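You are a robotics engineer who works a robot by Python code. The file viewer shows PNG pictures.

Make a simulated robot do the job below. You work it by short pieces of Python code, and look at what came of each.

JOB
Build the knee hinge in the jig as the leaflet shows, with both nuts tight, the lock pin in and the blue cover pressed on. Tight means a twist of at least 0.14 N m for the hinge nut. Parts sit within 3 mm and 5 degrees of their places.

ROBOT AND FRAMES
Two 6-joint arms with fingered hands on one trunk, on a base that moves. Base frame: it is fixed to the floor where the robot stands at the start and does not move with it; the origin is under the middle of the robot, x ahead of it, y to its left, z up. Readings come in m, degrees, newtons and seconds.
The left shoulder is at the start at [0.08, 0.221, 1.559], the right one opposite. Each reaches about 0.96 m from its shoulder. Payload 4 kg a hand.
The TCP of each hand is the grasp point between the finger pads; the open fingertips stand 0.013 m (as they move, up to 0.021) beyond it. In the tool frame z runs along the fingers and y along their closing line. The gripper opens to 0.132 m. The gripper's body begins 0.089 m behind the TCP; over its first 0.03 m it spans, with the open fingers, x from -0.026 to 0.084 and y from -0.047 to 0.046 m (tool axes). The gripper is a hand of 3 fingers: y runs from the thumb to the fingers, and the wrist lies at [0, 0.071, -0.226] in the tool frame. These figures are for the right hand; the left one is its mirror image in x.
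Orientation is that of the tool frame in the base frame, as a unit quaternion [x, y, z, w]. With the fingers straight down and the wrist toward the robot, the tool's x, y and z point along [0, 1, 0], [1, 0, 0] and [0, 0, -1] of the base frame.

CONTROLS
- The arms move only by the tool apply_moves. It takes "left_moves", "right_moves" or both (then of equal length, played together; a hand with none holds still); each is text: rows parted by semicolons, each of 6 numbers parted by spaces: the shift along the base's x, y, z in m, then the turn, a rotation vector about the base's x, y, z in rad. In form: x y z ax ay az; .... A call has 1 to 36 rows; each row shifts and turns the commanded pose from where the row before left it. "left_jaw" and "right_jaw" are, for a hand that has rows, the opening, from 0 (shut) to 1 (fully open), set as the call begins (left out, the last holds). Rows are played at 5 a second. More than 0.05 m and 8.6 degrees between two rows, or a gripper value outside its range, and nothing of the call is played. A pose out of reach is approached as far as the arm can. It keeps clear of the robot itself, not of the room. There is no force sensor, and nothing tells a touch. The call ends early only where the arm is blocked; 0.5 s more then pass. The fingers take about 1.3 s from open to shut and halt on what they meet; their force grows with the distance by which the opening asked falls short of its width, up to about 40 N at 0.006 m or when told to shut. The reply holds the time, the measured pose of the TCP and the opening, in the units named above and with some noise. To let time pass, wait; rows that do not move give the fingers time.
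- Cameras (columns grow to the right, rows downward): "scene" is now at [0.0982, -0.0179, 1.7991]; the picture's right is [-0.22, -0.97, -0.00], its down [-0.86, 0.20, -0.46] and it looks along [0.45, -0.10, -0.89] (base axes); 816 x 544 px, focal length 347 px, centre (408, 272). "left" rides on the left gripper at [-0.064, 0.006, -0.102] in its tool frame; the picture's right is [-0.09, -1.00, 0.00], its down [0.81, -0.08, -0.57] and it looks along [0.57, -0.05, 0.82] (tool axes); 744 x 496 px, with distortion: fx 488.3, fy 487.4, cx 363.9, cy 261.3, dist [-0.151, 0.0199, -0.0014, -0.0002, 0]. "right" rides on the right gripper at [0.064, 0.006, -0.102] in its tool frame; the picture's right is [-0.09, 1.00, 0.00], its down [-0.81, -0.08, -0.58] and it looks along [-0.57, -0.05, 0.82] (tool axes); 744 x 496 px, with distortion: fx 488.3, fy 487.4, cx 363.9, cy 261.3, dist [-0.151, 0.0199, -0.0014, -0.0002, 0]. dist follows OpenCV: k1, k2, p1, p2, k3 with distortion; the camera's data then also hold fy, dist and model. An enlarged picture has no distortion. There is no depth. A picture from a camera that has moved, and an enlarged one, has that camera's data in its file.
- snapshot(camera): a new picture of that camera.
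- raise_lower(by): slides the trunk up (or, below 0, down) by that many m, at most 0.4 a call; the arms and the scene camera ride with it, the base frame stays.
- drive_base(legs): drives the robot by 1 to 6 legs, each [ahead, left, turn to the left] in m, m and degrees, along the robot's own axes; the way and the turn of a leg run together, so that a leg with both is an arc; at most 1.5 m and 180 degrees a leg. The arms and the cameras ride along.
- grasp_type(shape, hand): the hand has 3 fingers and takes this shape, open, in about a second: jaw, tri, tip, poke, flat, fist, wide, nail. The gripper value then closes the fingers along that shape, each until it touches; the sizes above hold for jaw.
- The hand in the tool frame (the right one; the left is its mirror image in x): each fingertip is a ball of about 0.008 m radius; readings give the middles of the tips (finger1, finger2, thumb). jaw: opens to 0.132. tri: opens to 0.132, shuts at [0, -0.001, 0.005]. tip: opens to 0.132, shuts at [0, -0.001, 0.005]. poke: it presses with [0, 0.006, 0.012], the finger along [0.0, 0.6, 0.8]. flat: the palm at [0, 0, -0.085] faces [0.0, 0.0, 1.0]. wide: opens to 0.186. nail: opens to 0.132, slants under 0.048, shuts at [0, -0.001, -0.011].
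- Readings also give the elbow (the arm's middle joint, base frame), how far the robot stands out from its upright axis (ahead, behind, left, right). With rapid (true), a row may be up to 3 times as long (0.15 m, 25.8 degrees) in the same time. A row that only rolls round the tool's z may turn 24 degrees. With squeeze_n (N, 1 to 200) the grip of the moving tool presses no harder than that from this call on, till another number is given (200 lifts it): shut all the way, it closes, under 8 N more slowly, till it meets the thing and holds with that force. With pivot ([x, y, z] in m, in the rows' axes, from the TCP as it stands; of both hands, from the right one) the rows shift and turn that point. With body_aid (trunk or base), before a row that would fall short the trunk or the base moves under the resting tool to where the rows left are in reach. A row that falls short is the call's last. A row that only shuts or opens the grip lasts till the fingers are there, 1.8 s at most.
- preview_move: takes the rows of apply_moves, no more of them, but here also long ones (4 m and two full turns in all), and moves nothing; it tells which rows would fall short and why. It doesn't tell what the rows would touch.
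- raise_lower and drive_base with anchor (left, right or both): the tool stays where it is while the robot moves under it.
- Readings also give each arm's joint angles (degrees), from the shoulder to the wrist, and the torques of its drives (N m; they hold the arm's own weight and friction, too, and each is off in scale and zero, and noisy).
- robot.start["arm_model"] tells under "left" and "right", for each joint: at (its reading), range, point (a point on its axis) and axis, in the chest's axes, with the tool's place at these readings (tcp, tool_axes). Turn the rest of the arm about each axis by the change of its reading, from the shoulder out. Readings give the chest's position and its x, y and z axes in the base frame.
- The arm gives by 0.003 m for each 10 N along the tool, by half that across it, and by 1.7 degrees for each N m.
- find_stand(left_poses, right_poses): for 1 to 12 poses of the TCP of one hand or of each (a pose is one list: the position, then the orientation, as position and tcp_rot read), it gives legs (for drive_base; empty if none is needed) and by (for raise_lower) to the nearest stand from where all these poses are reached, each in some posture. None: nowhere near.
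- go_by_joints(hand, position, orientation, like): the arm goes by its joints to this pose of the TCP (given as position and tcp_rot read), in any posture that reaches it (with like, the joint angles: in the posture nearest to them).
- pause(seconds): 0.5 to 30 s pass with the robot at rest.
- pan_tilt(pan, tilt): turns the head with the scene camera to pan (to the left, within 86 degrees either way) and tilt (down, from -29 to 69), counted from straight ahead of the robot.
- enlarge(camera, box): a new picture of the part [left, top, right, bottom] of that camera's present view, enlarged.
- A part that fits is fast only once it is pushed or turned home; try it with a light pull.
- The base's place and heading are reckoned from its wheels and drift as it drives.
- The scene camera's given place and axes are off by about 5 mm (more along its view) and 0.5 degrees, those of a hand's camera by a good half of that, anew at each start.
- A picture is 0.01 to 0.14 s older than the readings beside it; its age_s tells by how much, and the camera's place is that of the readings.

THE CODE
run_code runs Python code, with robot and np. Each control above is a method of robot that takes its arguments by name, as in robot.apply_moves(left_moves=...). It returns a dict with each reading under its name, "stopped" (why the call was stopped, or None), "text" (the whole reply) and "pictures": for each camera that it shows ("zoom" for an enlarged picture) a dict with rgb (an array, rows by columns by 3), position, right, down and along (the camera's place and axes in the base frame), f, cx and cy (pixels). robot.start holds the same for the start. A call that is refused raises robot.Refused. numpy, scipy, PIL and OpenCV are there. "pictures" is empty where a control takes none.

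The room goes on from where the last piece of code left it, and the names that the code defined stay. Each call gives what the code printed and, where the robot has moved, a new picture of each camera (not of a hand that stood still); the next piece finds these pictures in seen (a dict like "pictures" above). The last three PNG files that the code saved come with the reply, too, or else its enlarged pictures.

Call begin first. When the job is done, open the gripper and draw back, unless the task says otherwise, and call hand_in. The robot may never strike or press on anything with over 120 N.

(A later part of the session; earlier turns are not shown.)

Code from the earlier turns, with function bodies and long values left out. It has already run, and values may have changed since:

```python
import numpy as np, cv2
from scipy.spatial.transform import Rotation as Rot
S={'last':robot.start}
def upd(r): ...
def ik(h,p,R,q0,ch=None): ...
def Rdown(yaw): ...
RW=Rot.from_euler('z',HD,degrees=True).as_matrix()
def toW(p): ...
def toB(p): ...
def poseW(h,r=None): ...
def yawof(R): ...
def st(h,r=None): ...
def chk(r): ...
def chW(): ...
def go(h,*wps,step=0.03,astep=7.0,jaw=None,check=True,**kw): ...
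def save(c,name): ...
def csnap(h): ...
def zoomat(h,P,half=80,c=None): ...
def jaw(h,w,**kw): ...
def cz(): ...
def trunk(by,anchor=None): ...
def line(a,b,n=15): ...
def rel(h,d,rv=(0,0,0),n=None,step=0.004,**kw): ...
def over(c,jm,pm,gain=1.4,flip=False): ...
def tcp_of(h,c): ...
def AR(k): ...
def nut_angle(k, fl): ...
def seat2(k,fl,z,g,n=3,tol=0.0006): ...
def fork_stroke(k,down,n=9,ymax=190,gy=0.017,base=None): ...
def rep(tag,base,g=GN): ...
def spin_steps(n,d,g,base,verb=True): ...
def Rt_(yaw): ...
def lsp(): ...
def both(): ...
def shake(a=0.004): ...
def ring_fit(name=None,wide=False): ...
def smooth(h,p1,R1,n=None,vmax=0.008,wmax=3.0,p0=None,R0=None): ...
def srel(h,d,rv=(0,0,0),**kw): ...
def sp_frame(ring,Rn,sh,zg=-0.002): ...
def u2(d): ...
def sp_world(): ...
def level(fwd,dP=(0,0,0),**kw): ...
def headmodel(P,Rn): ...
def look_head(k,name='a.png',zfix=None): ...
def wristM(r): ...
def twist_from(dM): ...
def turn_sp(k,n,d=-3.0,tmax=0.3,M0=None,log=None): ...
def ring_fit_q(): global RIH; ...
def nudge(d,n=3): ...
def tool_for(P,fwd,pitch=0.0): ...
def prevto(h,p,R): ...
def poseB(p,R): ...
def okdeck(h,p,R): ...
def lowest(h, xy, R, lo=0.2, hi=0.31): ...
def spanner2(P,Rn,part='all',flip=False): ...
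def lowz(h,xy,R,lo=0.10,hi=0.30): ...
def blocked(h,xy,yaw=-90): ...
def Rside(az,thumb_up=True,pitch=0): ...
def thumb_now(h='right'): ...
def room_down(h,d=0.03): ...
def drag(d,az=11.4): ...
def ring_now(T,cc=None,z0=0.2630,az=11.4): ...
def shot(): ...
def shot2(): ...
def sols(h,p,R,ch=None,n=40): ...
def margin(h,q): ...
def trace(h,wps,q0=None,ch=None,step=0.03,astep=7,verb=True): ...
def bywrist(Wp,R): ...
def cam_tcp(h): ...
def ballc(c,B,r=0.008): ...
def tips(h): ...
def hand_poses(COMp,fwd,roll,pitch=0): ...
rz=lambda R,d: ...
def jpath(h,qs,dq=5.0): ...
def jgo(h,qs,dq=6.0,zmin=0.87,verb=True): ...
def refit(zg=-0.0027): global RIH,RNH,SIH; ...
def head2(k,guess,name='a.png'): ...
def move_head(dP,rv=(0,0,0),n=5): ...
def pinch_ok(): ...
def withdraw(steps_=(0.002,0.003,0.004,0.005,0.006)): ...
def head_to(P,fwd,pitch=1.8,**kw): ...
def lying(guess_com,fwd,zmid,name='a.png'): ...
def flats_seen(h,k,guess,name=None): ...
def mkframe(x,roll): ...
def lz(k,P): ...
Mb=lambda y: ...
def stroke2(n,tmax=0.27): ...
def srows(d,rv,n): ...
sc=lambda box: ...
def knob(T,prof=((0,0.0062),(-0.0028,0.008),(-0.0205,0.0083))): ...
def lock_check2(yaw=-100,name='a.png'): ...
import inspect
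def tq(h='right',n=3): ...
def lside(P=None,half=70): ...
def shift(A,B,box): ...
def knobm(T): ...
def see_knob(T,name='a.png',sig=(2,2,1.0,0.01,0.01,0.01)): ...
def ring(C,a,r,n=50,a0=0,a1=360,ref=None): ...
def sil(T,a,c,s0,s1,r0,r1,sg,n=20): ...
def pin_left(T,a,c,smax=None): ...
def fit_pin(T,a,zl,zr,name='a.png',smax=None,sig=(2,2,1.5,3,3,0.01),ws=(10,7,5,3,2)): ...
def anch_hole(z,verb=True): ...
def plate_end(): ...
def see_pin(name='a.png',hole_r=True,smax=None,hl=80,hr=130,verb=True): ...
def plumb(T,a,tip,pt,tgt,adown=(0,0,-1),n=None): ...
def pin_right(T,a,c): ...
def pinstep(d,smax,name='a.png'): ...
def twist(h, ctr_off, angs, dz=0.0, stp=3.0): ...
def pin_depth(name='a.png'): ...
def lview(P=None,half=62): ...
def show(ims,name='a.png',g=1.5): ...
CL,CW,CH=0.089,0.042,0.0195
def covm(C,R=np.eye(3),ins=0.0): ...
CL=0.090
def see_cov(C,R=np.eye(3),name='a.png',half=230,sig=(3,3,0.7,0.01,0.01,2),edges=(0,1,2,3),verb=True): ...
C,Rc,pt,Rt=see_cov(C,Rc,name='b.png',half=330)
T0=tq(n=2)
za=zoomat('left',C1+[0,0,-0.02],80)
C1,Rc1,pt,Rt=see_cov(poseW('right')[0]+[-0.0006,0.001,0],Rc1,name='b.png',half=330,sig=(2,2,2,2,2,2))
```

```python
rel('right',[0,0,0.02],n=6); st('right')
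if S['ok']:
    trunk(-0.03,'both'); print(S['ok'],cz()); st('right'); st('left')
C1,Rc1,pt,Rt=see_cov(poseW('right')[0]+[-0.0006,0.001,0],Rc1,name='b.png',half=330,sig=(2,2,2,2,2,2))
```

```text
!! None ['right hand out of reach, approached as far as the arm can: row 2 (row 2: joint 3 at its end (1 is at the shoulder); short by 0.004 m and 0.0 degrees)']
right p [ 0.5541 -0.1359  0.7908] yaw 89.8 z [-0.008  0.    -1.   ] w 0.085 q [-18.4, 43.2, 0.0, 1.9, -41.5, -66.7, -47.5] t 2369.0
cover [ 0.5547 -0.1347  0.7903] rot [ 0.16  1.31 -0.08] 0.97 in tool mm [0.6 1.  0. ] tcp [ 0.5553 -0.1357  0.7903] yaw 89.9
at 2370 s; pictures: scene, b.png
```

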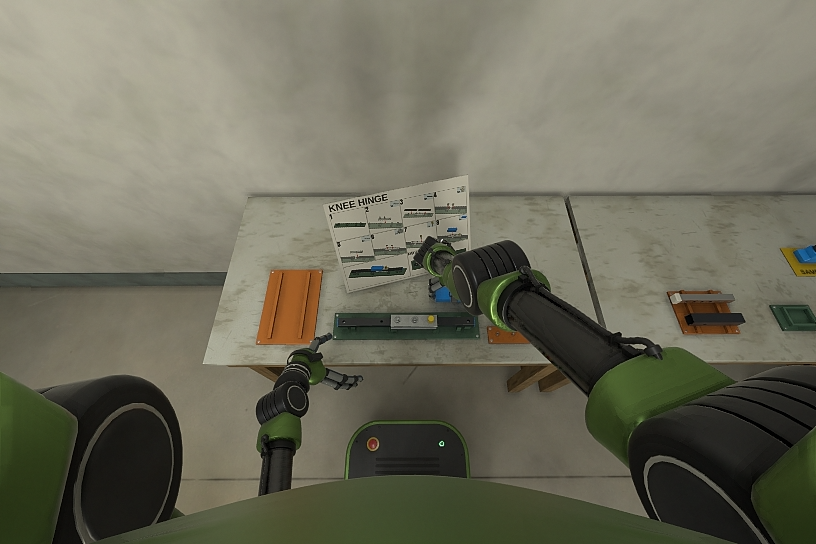

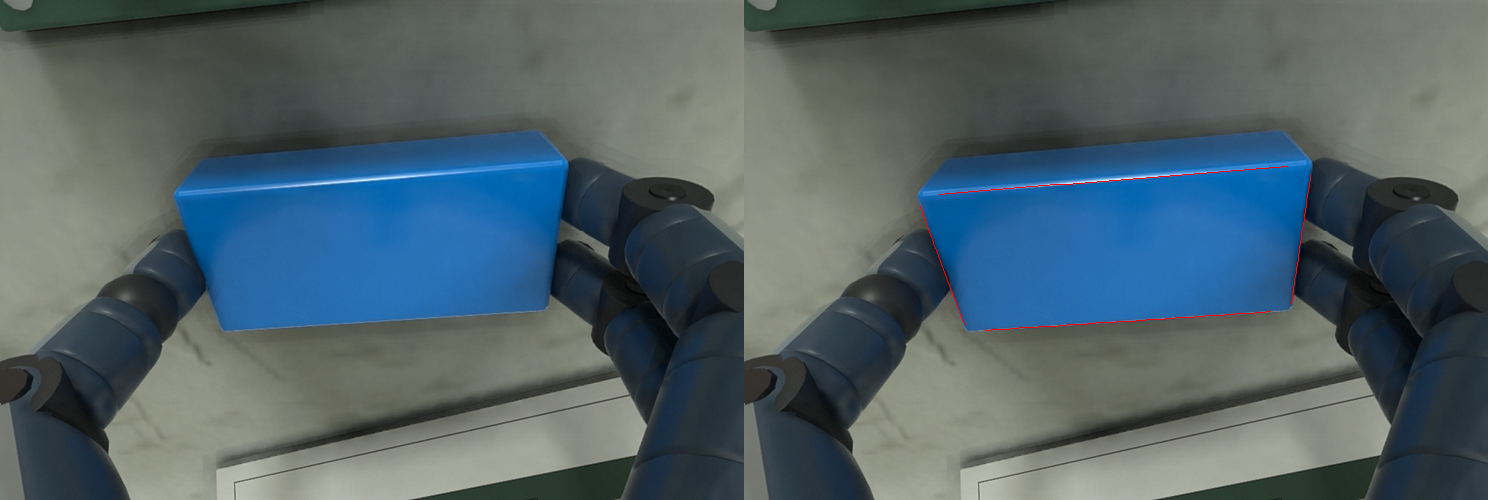

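```python
T0=tq(n=2); trunk(-0.007); print(cz(),poseW('right')[0],(tq(n=2)-T0).round(2))
C1,Rc1,pt,Rt=see_cov(poseW('right')[0]+[-0.0006,0.001,0],Rc1,name='b.png',half=330,sig=(2,2,2,2,2,2))
show([np.asarray(zoomat('left',C1+[0,0.03,-0.02],62)['rgb'])[::-1,::-1]])
```

```text
1.5259 [ 0.554  -0.1342  0.7825] [ 0.17 -0.38 -0.03  0.41 -0.03 -0.03  0.01]
cover [ 0.5531 -0.1336  0.7835] rot [ 0.39  1.5  -0.09] 0.97 in tool mm [ 0.6  1.  -0. ] tcp [ 0.5537 -0.1346  0.7835] yaw 89.8
at 2373 s; pictures: scene, right, left, b.png, a.png
```

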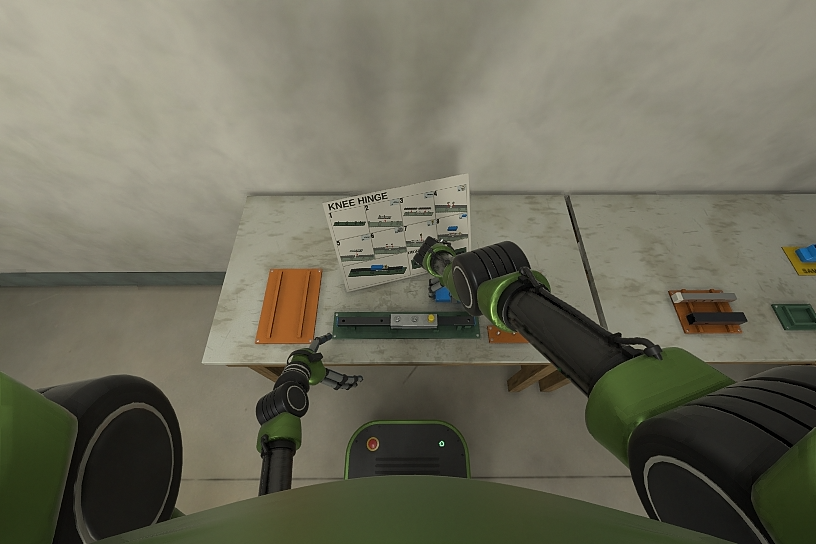

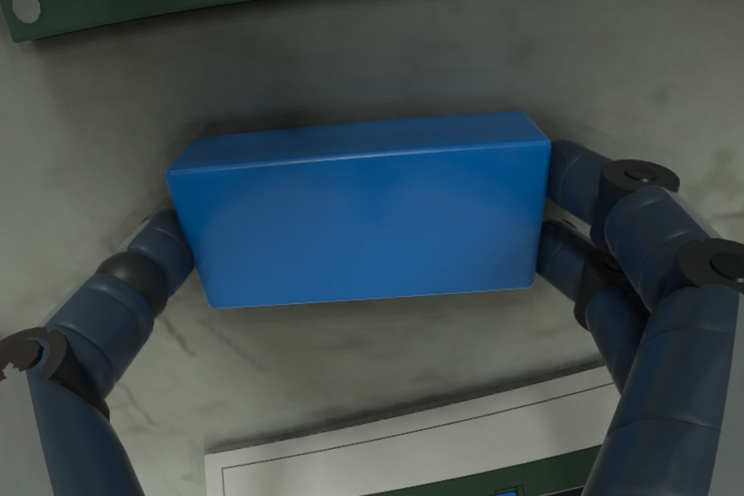

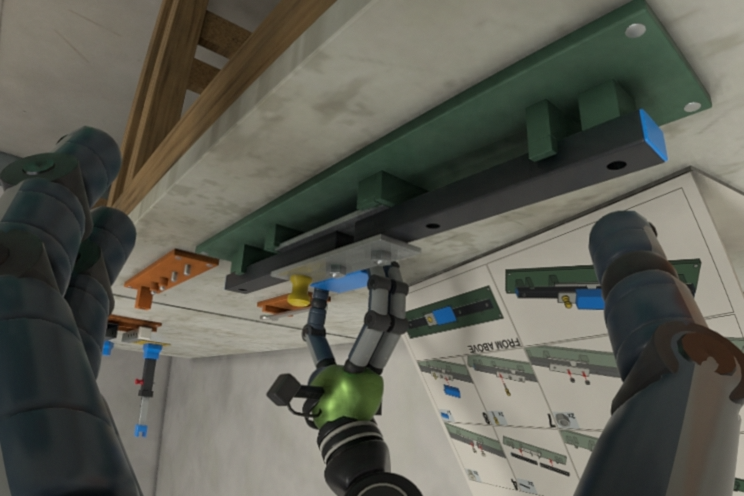

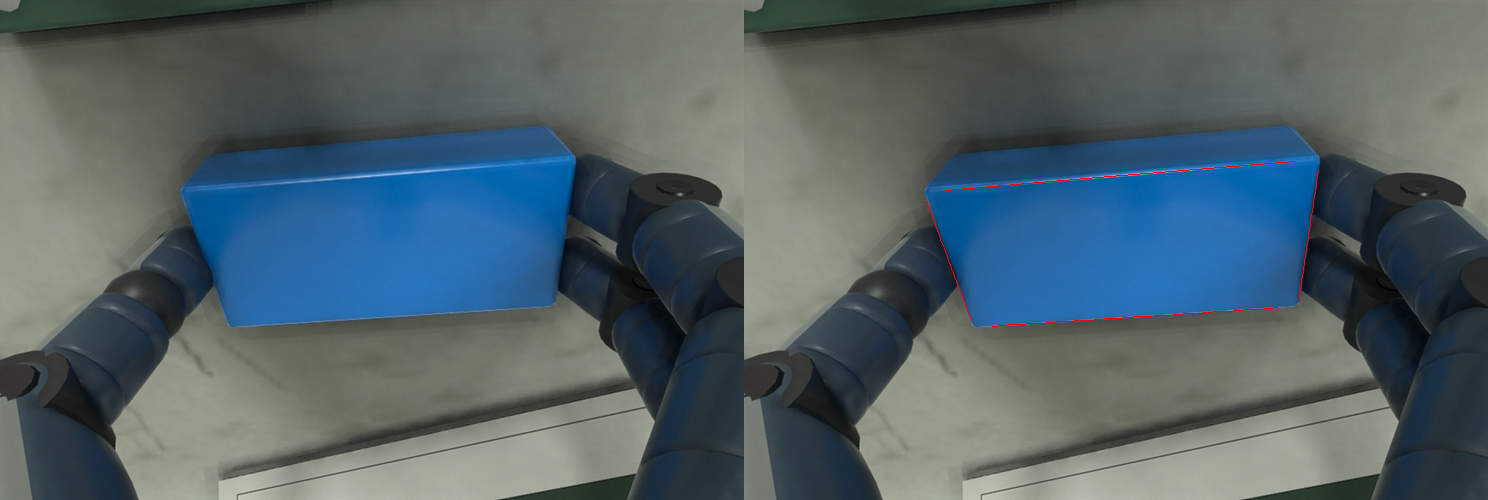

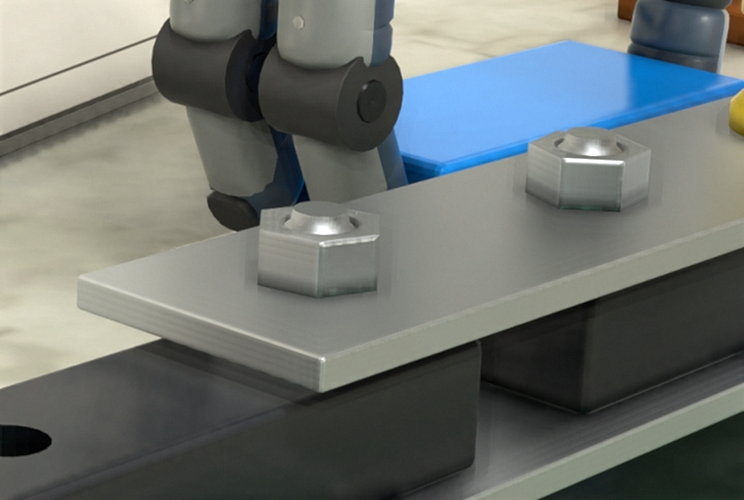

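```python
trunk(-0.0032); print(cz(),poseW('right')[0],(tq(n=2)-T0).round(2))
C1,Rc1,pt,Rt=see_cov(poseW('right')[0]+[-0.0006,0.001,0],Rc1,name='b.png',half=330,sig=(2,2,2,2,2,2))
jaw('right',0.115); upd(robot.pause(seconds=0.5)); tips('right'); st('right')
if S['last']['right_width']>0.10:
    trunk(0.10); st('right'); print(cz())
    C,Rc,pt,Rt=see_cov(np.r_[C1[:2],0.7802],np.eye(3),half=230)
```

```text
1.5226 [ 0.5541 -0.1363  0.7805] [ 0.1  -0.9  -0.16 -0.29  0.09  0.01 -0.02]
cover [ 0.5533 -0.1337  0.7803] rot [0.33 1.27 0.06] 0.97 in tool mm [ 0.6  0.9 -0.3] tcp [ 0.5539 -0.1346  0.78  ] yaw 89.9
right 0.1144 [[0.0118, 0.0649, 0.0049], [-0.0121, 0.0646, 0.0048], [-0.0008, -0.0673, 0.0039]]
right p [ 0.554  -0.1364  0.7802] yaw 89.8 z [-0.008  0.    -1.   ] w 0.1144 q [-18.4, 43.1, 0.0, 2.2, -41.4, -66.8, -47.5] t 2376.9
!! None ['right hand out of reach, approached as far as the arm can: row 1']
right p [ 0.553  -0.1353  0.8442] yaw 89.8 z [-0.004 -0.003 -1.   ] w 0.1144 q [-18.5, 43.0, 0.0, 1.9, -41.7, -66.7, -47.0] t 2378.2
1.5876
cover [ 0.5538 -0.1338  0.7798] rot [-0.    0.   -0.22] 0.99 in tool mm [ 1.   1.6 64.2] tcp [ 0.5549 -0.1352  0.844 ] yaw 89.8
at 2379 s; pictures: scene, right, left, b.png, a.png
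```

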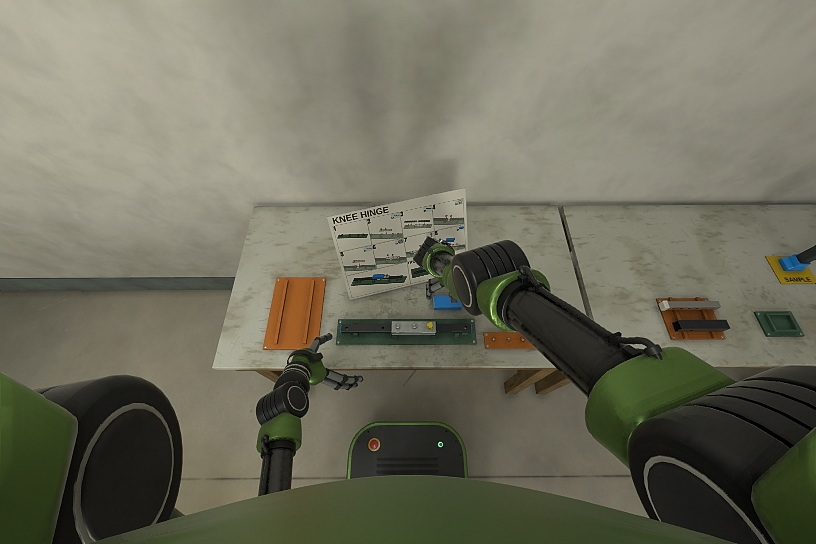

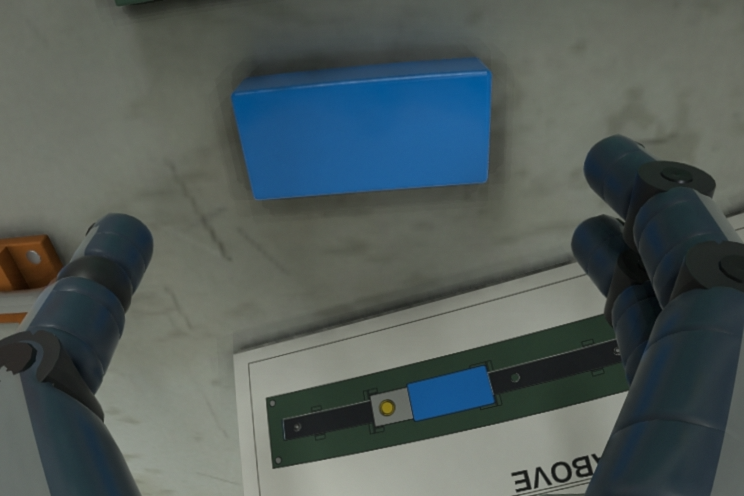

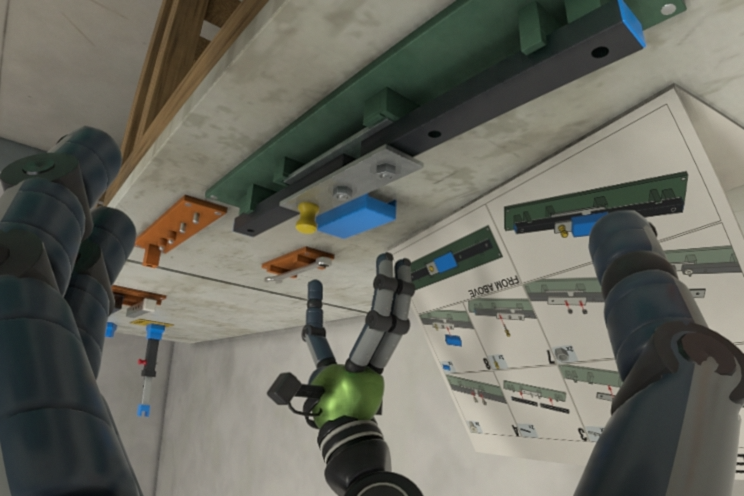

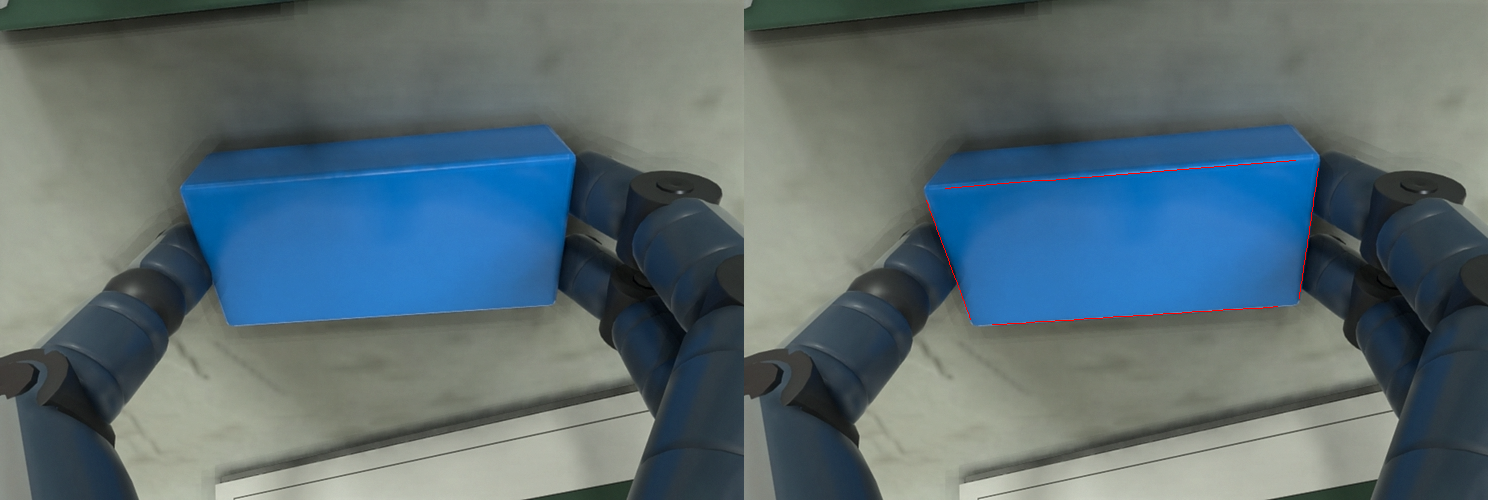

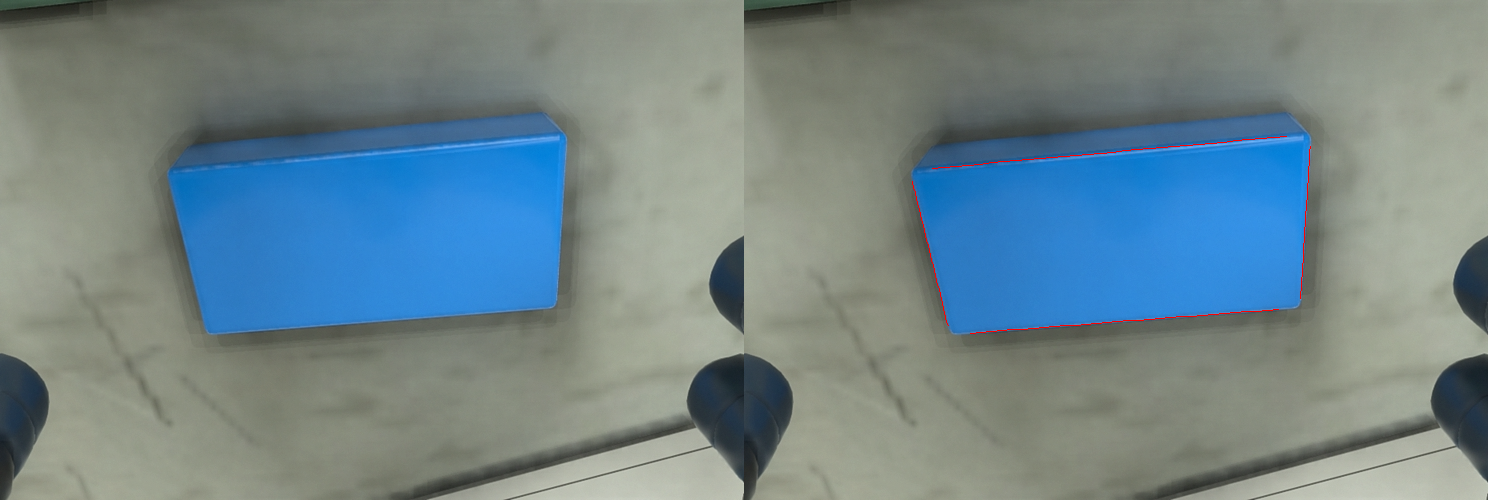

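```python
Pg=np.array([0.52,-0.14,0.94]); Rg=Rdown(100)
qg,e=ik('right',Pg,Rg,[-18,10,0,70,-40,-80,-75],chW()); print(qg.round(1),e)
rows,F=jpath('right',[qg],6)
for f in F: print(f[0].round(3),round(yawof(f[1])),f[1][:,2].round(2))
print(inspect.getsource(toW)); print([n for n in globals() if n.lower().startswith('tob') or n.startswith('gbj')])
```

```text
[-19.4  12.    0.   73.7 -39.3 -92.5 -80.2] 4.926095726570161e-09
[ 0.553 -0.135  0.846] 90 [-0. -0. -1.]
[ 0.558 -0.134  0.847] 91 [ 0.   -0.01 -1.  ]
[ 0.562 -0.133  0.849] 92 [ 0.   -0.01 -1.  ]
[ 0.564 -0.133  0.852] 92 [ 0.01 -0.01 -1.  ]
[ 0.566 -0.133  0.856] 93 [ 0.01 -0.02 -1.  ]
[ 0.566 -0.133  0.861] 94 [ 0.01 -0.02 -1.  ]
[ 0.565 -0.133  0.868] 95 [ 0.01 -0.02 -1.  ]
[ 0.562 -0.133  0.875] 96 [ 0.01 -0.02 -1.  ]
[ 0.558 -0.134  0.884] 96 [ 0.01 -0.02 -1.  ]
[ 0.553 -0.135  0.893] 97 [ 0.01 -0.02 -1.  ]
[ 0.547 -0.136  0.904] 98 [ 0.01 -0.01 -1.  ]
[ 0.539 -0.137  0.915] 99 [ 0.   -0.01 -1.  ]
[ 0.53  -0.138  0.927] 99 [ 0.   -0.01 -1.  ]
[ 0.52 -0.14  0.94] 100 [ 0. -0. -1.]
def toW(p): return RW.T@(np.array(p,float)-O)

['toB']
at 2379 s; pictures: none, as the robot has not moved
```

```python
r=upd(robot.go_by_joints(hand='right',position=[float(x) for x in toB(Pg)],orientation=[float(x) for x in Rot.from_matrix(RW@Rg).as_quat()],like=[float(x) for x in qg])); chk(r); st('right'); print(cz())
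if S['last']['right_joint angles'][3]>40:
    go('right',(np.array([0.545,-0.135,0.93]),140),(np.array([0.5538,-0.134,0.92]),180)); st('right')
    if S['ok']:
        trunk(1.535-cz()); print(cz()); jaw('right',0.064); st('right'); st('left')
        C,Rc,pt,Rt=see_cov(C,Rc,half=200)
```

```text
right p [ 0.52   -0.141   0.9404] yaw 100.1 z [-0.001 -0.002 -1.   ] w 0.1144 q [-19.7, 11.8, 0.0, 74.1, -39.5, -92.8, -80.2] t 2381.3
1.5878
right p [ 0.5532 -0.134   0.9202] yaw 179.9 z [ 0.003  0.001 -1.   ] w 0.1144 q [-12.5, 5.5, 0.0, 78.6, -11.1, -45.1, -162.6] t 2384.9
1.5333
right p [ 0.5531 -0.1342  0.8646] yaw 179.9 z [ 0.  0. -1.] w 0.0631 q [-12.6, 5.6, 0.0, 78.7, -11.1, -45.4, -162.5] t 2387.9
left p [0.3292 0.1688 0.8761] yaw -145.2 z [ 0.348 -0.501 -0.792] w 0.1254 q [10.9, -36.8, 0.0, 106.1, 29.3, -19.6, -164.9] t 2387.9
cover [ 0.5522 -0.1351  0.7823] rot [ 0.    0.   -0.31] 0.99 in tool mm [ 3.4  0.8 82.7] tcp [ 0.553  -0.1317  0.8651] yaw 179.9
at 2388 s; pictures: scene, right, left, a.png
```

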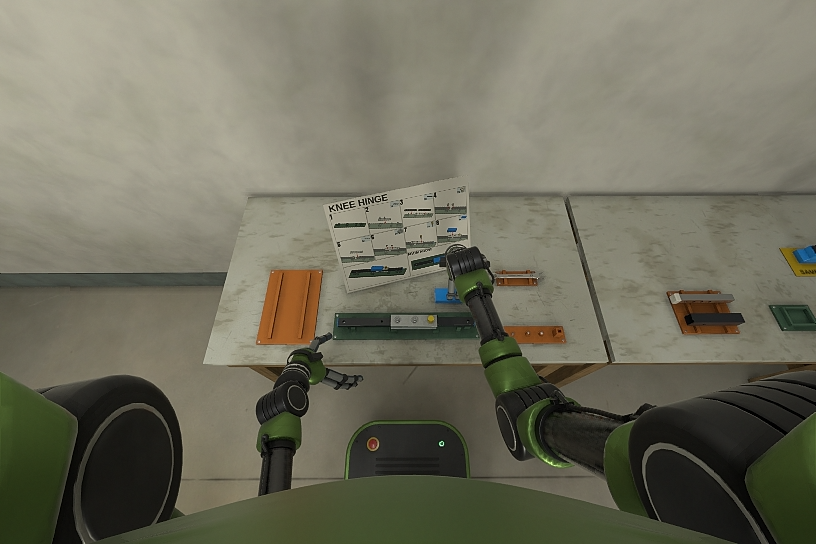

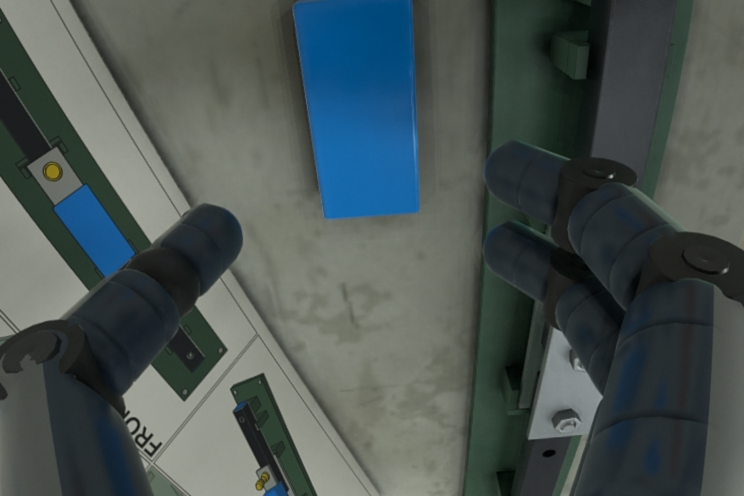

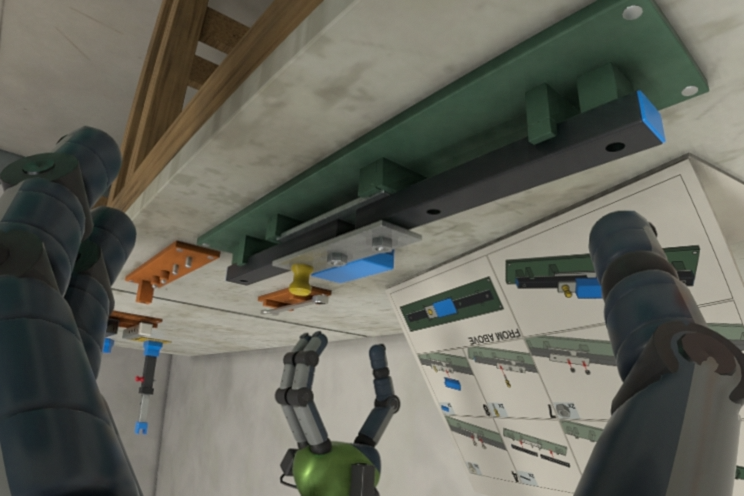

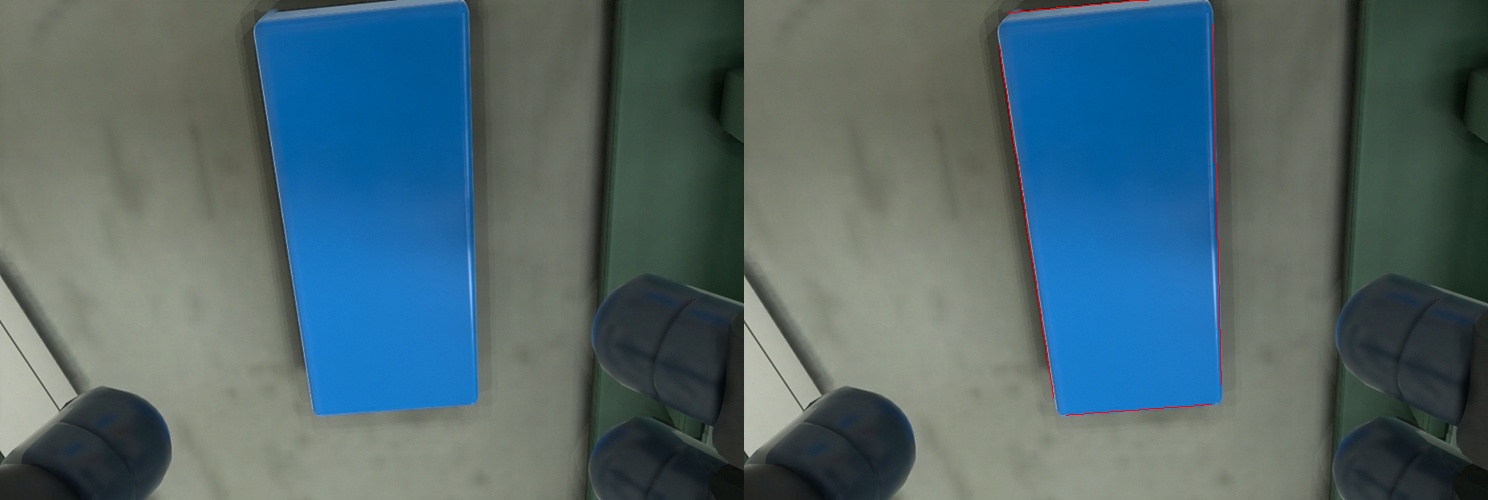

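```python
C,Rc,pt,Rt=see_cov(np.array([0.5525,-0.1335,0.7802]),Rc,half=200,edges=(0,2,3),sig=(3,3,0.3,0.01,0.01,2),name='b.png')
yw=np.degrees(Rot.from_matrix(Rc).as_rotvec()[2]); dy=(180+yw-yawof(Rt)+180)%360-180
rel('right',np.r_[C[:2]+[0.0005,0],0.806]-pt,(0,0,dy),n=8); jaw('right',0.058)
C,Rc,pt,Rt=see_cov(C,Rc,half=300,edges=(0,2,3),sig=(3,3,0.3,0.01,0.01,2)); tips('right'); st('right')
```

```text
cover [ 0.5527 -0.1337  0.78  ] rot [ 0.    0.   -0.17] 0.84 in tool mm [ 2.   0.4 85. ] tcp [ 0.553  -0.1317  0.8651] yaw 179.9
cover [ 0.552  -0.1342  0.7805] rot [ 0.    0.   -0.03] 0.86 in tool mm [ 0.6  0.2 25.5] tcp [ 0.5522 -0.1336  0.8061] yaw 180.0
right 0.0583 [[0.0125, 0.0377, 0.0047], [-0.012, 0.0375, 0.005], [0.0, -0.0382, 0.0041]]
right p [ 0.5523 -0.1348  0.8062] yaw 180.0 z [ 0.002  0.003 -1.   ] w 0.0583 q [-12.3, 8.6, 0.0, 64.5, -13.8, -34.5, -159.1] t 2392.4
at 2392 s; pictures: scene, right, b.png, a.png
```

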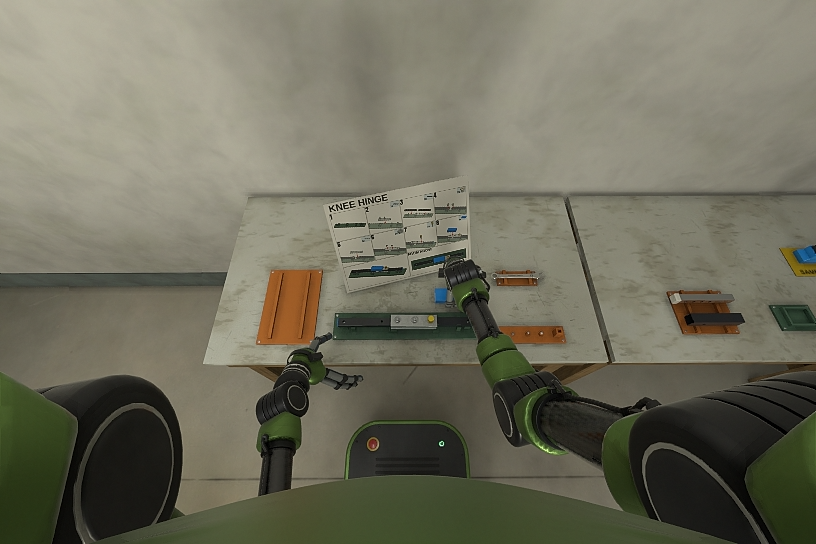

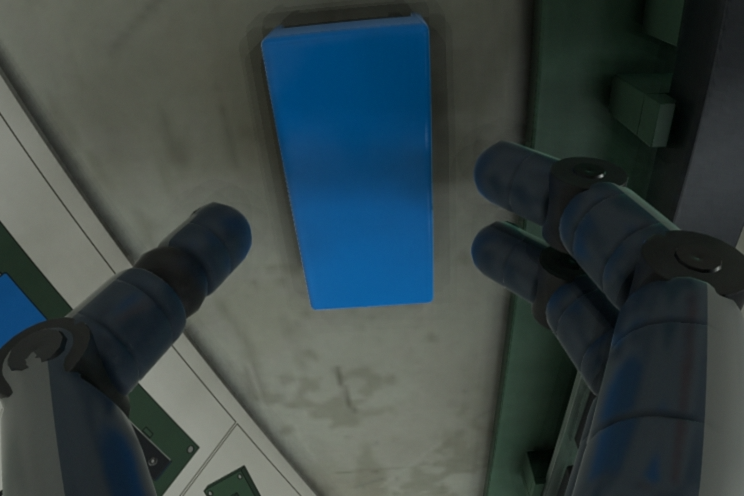

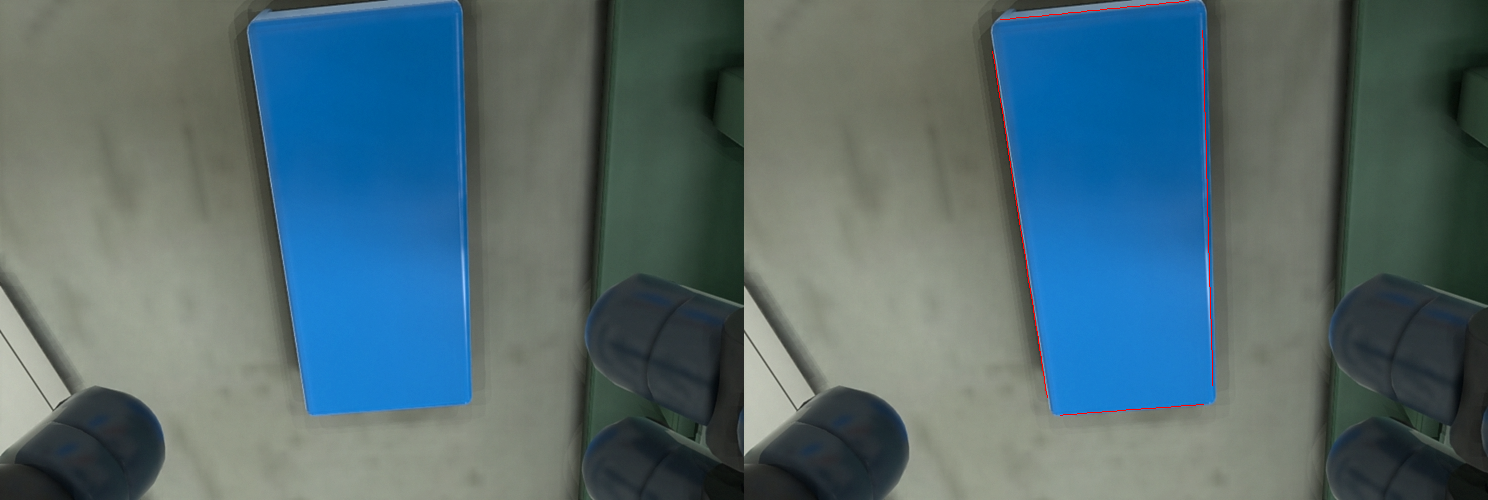

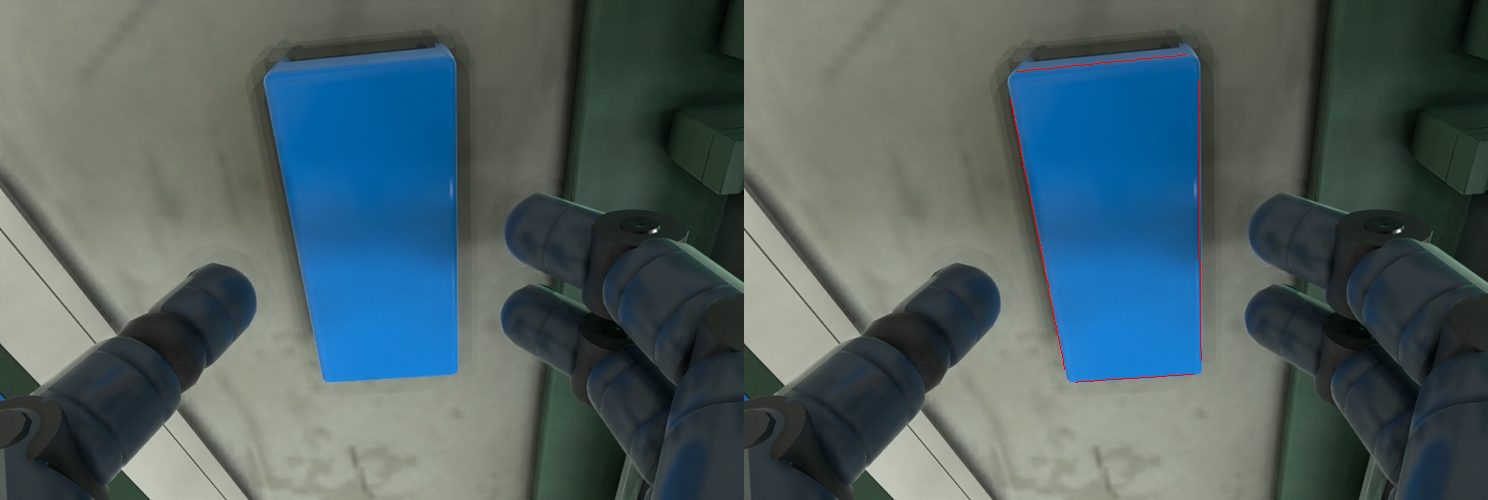

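```python
rel('right',Rt@np.array([0.0004,0.0005,0.0258]),n=6)
C,Rc,pt,Rt=see_cov(C,Rc,half=372,edges=(0,2,3),sig=(3,3,0.3,0.01,0.01,2),name='b.png')
jaw('right',0.047,squeeze_n=7); jaw('right',0.0,squeeze_n=7); upd(robot.pause(seconds=0.5)); tips('right')
jaw('right',0.0,squeeze_n=14); tips('right')
rel('right',[0,0,0.015],n=5); tips('right')
C1,Rc1,pt,Rt=see_cov(C+[0,0,0.015],Rc,half=372,edges=(0,2,3),sig=(2,2,1,1,1,2))
```

```text
cover [ 0.5524 -0.1338  0.7808] rot [-0.    0.   -0.34] 0.99 in tool mm [ 0.7  0.1 -1. ] tcp [ 0.5524 -0.1331  0.7798] yaw 179.8
right 0.0391 [[0.0119, 0.0268, 0.0059], [-0.0119, 0.0268, 0.005], [0.0002, -0.0276, 0.0038]]
right 0.0388 [[0.0114, 0.0261, 0.0052], [-0.0119, 0.0268, 0.005], [0.0001, -0.0288, 0.0023]]
right 0.0388 [[0.0114, 0.0261, 0.0052], [-0.0119, 0.0268, 0.005], [0.0001, -0.0288, 0.0023]]
cover [ 0.5511 -0.1348  0.7976] rot [-0.14 -0.63 -0.16] 1.0 in tool mm [ 0.4  0.9 -1.7] tcp [ 0.5519 -0.1344  0.7958] yaw 179.9
at 2400 s; pictures: scene, right, b.png, a.png
```

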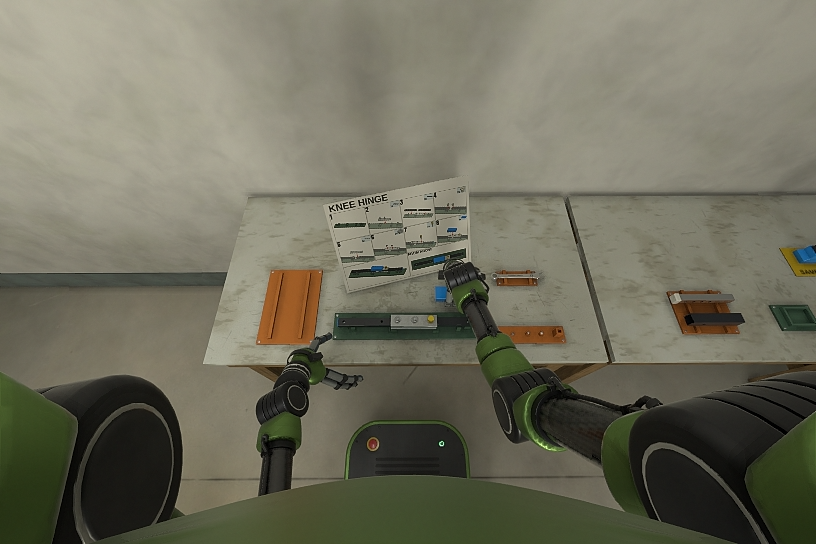

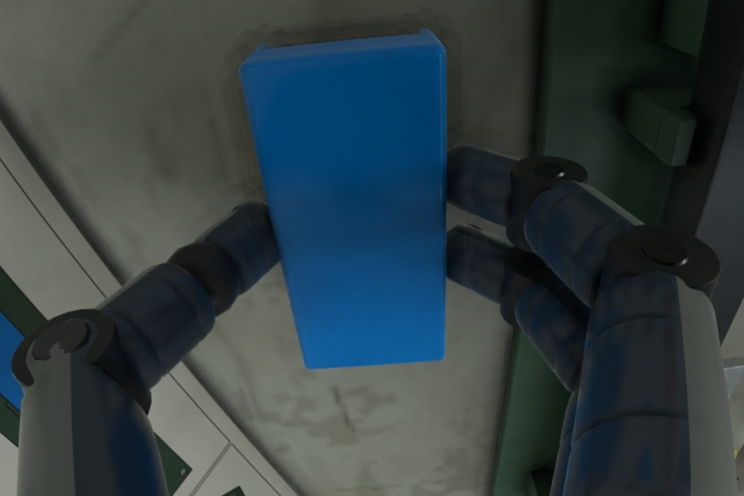

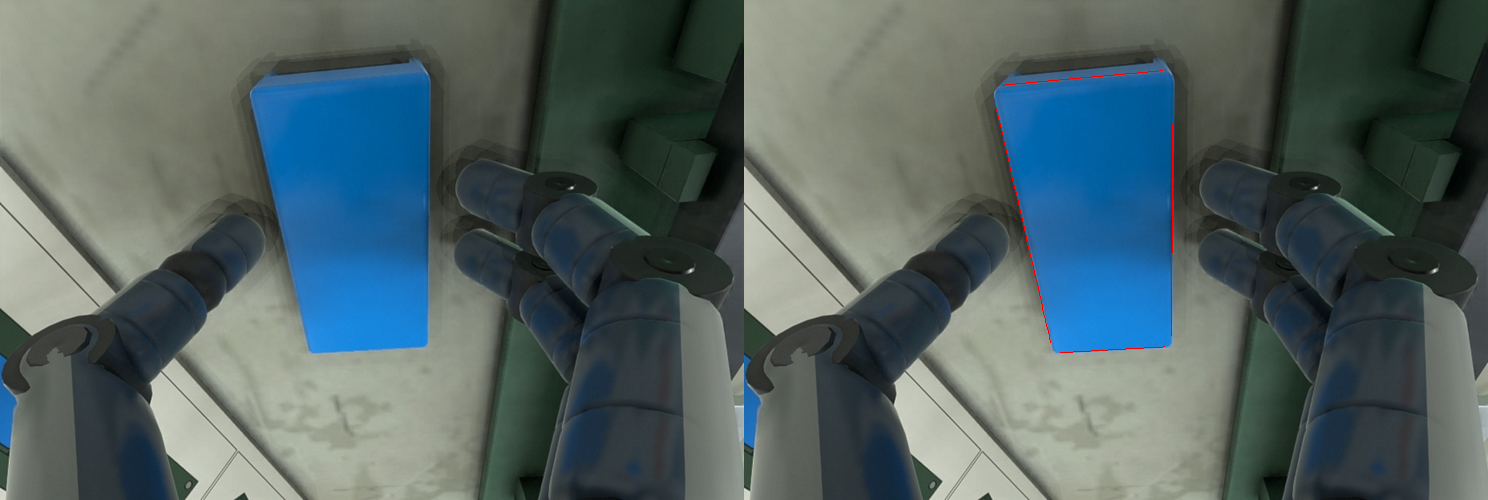

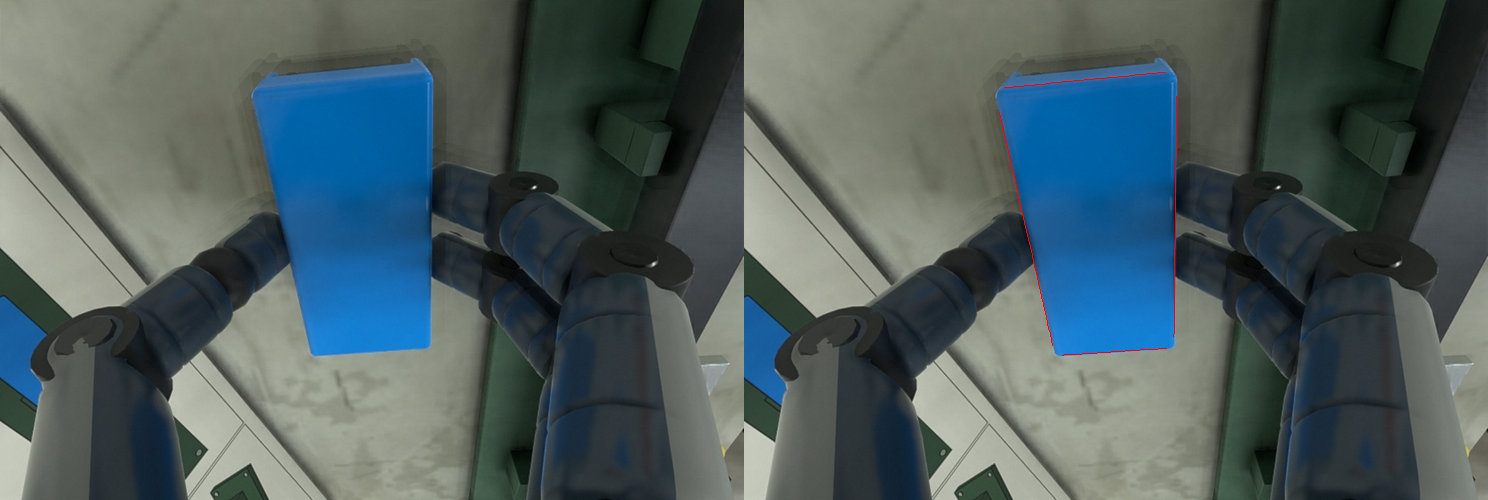

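```python
smooth('right',np.array([0.548,-0.125,0.875]),180,vmax=0.012)
smooth('right',np.array([0.4566,0.0016,0.870]),180,vmax=0.012); st('right'); tips('right')
upd(robot.pause(seconds=0.5)); p,R=poseW('right')
zl=zoomat('left',p+[0,0.01,-0.03],130); c=csnap('right')
show([np.asarray(zl['rgb'])[::-1,::-1],np.asarray(zoomat('right',p+[0,-0.02,-0.03],300,c)['rgb'])],g=1.4)
zl2=zoomat('left',p+[0,0.045,-0.01],62); show([np.asarray(zl2['rgb'])[::-1,::-1]],'b.png',g=1.4)
```

```text
right p [0.458  0.0026 0.869 ] yaw 179.8 z [ 0.  0. -1.] w 0.0386 q [-36.2, 0.4, 0.0, 85.3, -27.6, -54.7, -134.1] t 2407.0
right 0.0386 [[0.0114, 0.0261, 0.0052], [-0.0119, 0.0268, 0.005], [0.0, -0.0282, 0.0039]]
at 2408 s; pictures: scene, right, a.png, b.png
```

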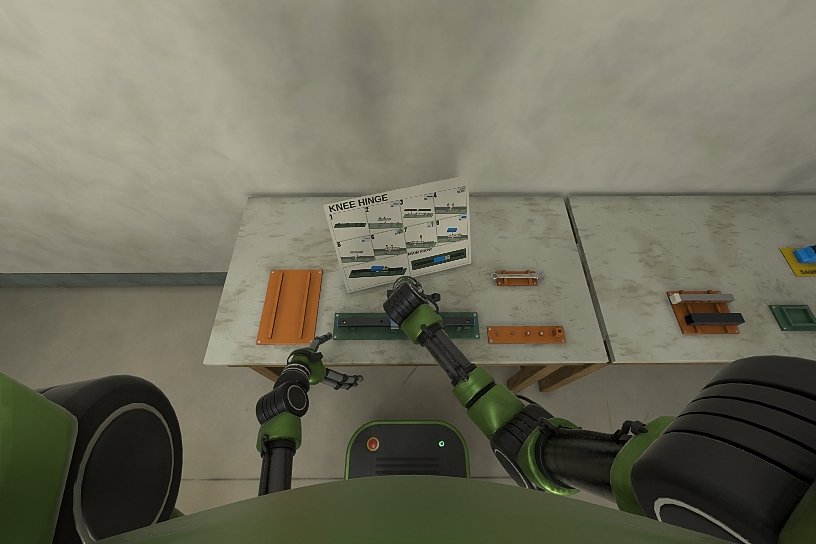

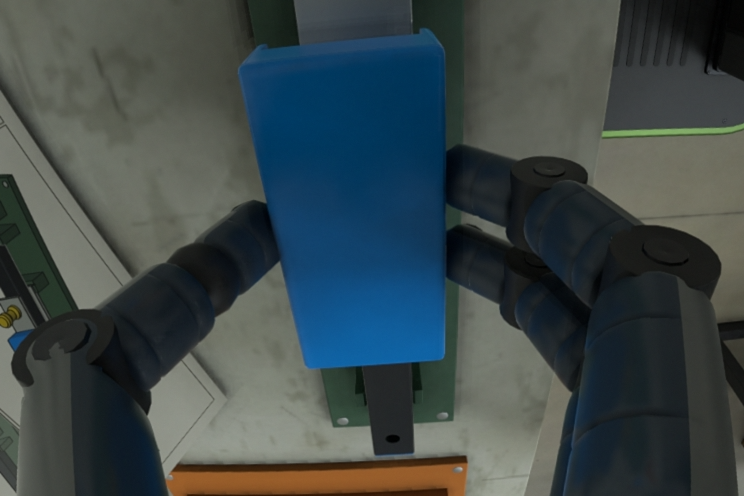

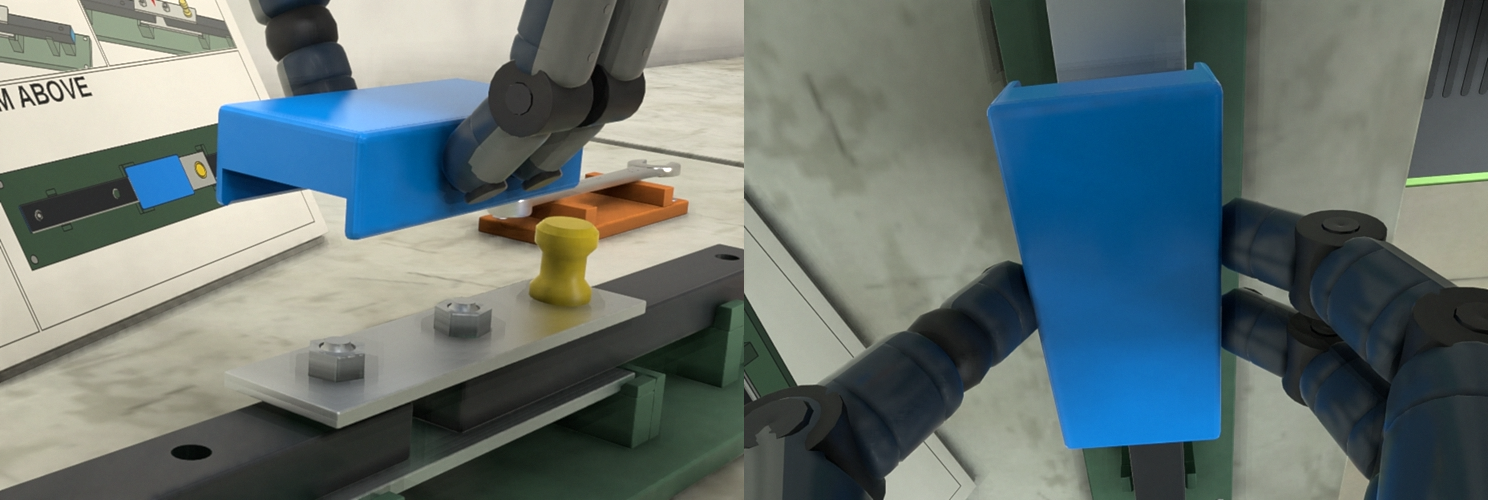

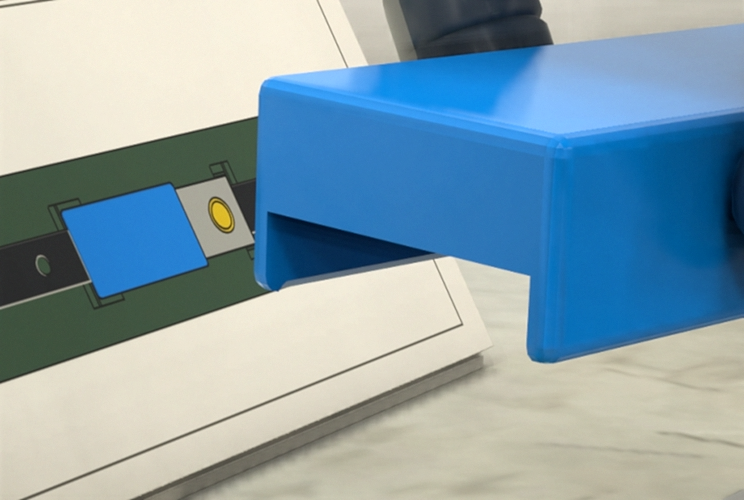

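```python
rel('right',[-0.0006,-0.0005,-0.026],n=8)
PC=np.array([0.4564,0.0016,0.811]); HE=0.012; HS=0.0195
def plate_l():
    a=0.018; y1=0.0464; y0=-0.0886; P=lambda x,y,z=0:np.array([PC[0]+x,y,0.811+z])
    return [line(P(a,y1),P(-a,y1),24),line(P(-a,y1),P(-a,y0),60),line(P(-a,y0),P(-0.004,y0),10),line(P(a,y1),P(a,0.035),8),line(P(a,y1,-0.004),P(-a,y1,-0.004),24),line(P(-a,y1,-0.004),P(-a,y0,-0.004),60),line(P(-a,y0),P(-a,y0,-0.004),4),line(P(a,y1),P(a,y1,-0.004),4)]
def plate_r():
    a=0.018; P=lambda x,y,z=0:np.array([PC[0]+x,y,0.811+z])
    return [line(P(s*a,-0.047),P(s*a,-0.086),30) for s in (1,-1)]+[line(P(a,-0.0886),P(-a,-0.0886),20)]
def cov_l(C,R):
    a,b=CW/2,CL/2; P=lambda x,y,z:np.array(C)+R@np.array([x,y,z]); e=0.0004
    return [line(P(a-0.003,b,-HE),P(-a+0.003,b,-HE),24),line(P(-a+e,b-0.002,-HS+e),P(-a+e,0.022,-HS+e),16),line(P(-a+e,-0.028,-HS+e),P(-a+e,-b+0.002,-HS+e),10),
            line(P(a-e,b-e,-0.002),P(a-e,b-e,-HS+0.002),14),line(P(-a+e,-b+e,-0.012),P(-a+e,-b+e,-HS+0.002),6),line(P(a-e,b-0.003,-e),P(a-e,0.016,-e),16),line(P(-a+0.0025,b,-HE-0.001),P(-a+0.0025,b,-HS+0.002),6)]
def cov_r(C,R):
    m=covm(C,R); P=lambda x,y,z:np.array(C)+R@np.array([x,y,z]); return [m[0],m[2],m[3],line(P(0.017,-CL/2,-HE),P(-0.017,-CL/2,-HE),20)]
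upd(robot.pause(seconds=0.5)); c=csnap('right'); pt,Rt=tcp_of('right',c)
CT={'p':np.array([0.0004,0.0009,-0.0017]),'R':Rt.T@Rot.from_euler('z',yawof(Rt)-180,degrees=True).as_matrix()}
C=pt+Rt@CT['p']; Rc=Rt@CT['R']
zl=zoomat('left',np.array([0.45,0.0,0.822]),125); zr=zoomat('right',np.array([0.4564,-0.03,0.825]),330,c)
save(np.hstack([over(zl,plate_l(),cov_l(C,Rc),1.4,True),over(zr,plate_r(),cov_r(C,Rc),1.4)]),'a.png')
```

```text
at 2411 s; pictures: scene, right, a.png
```

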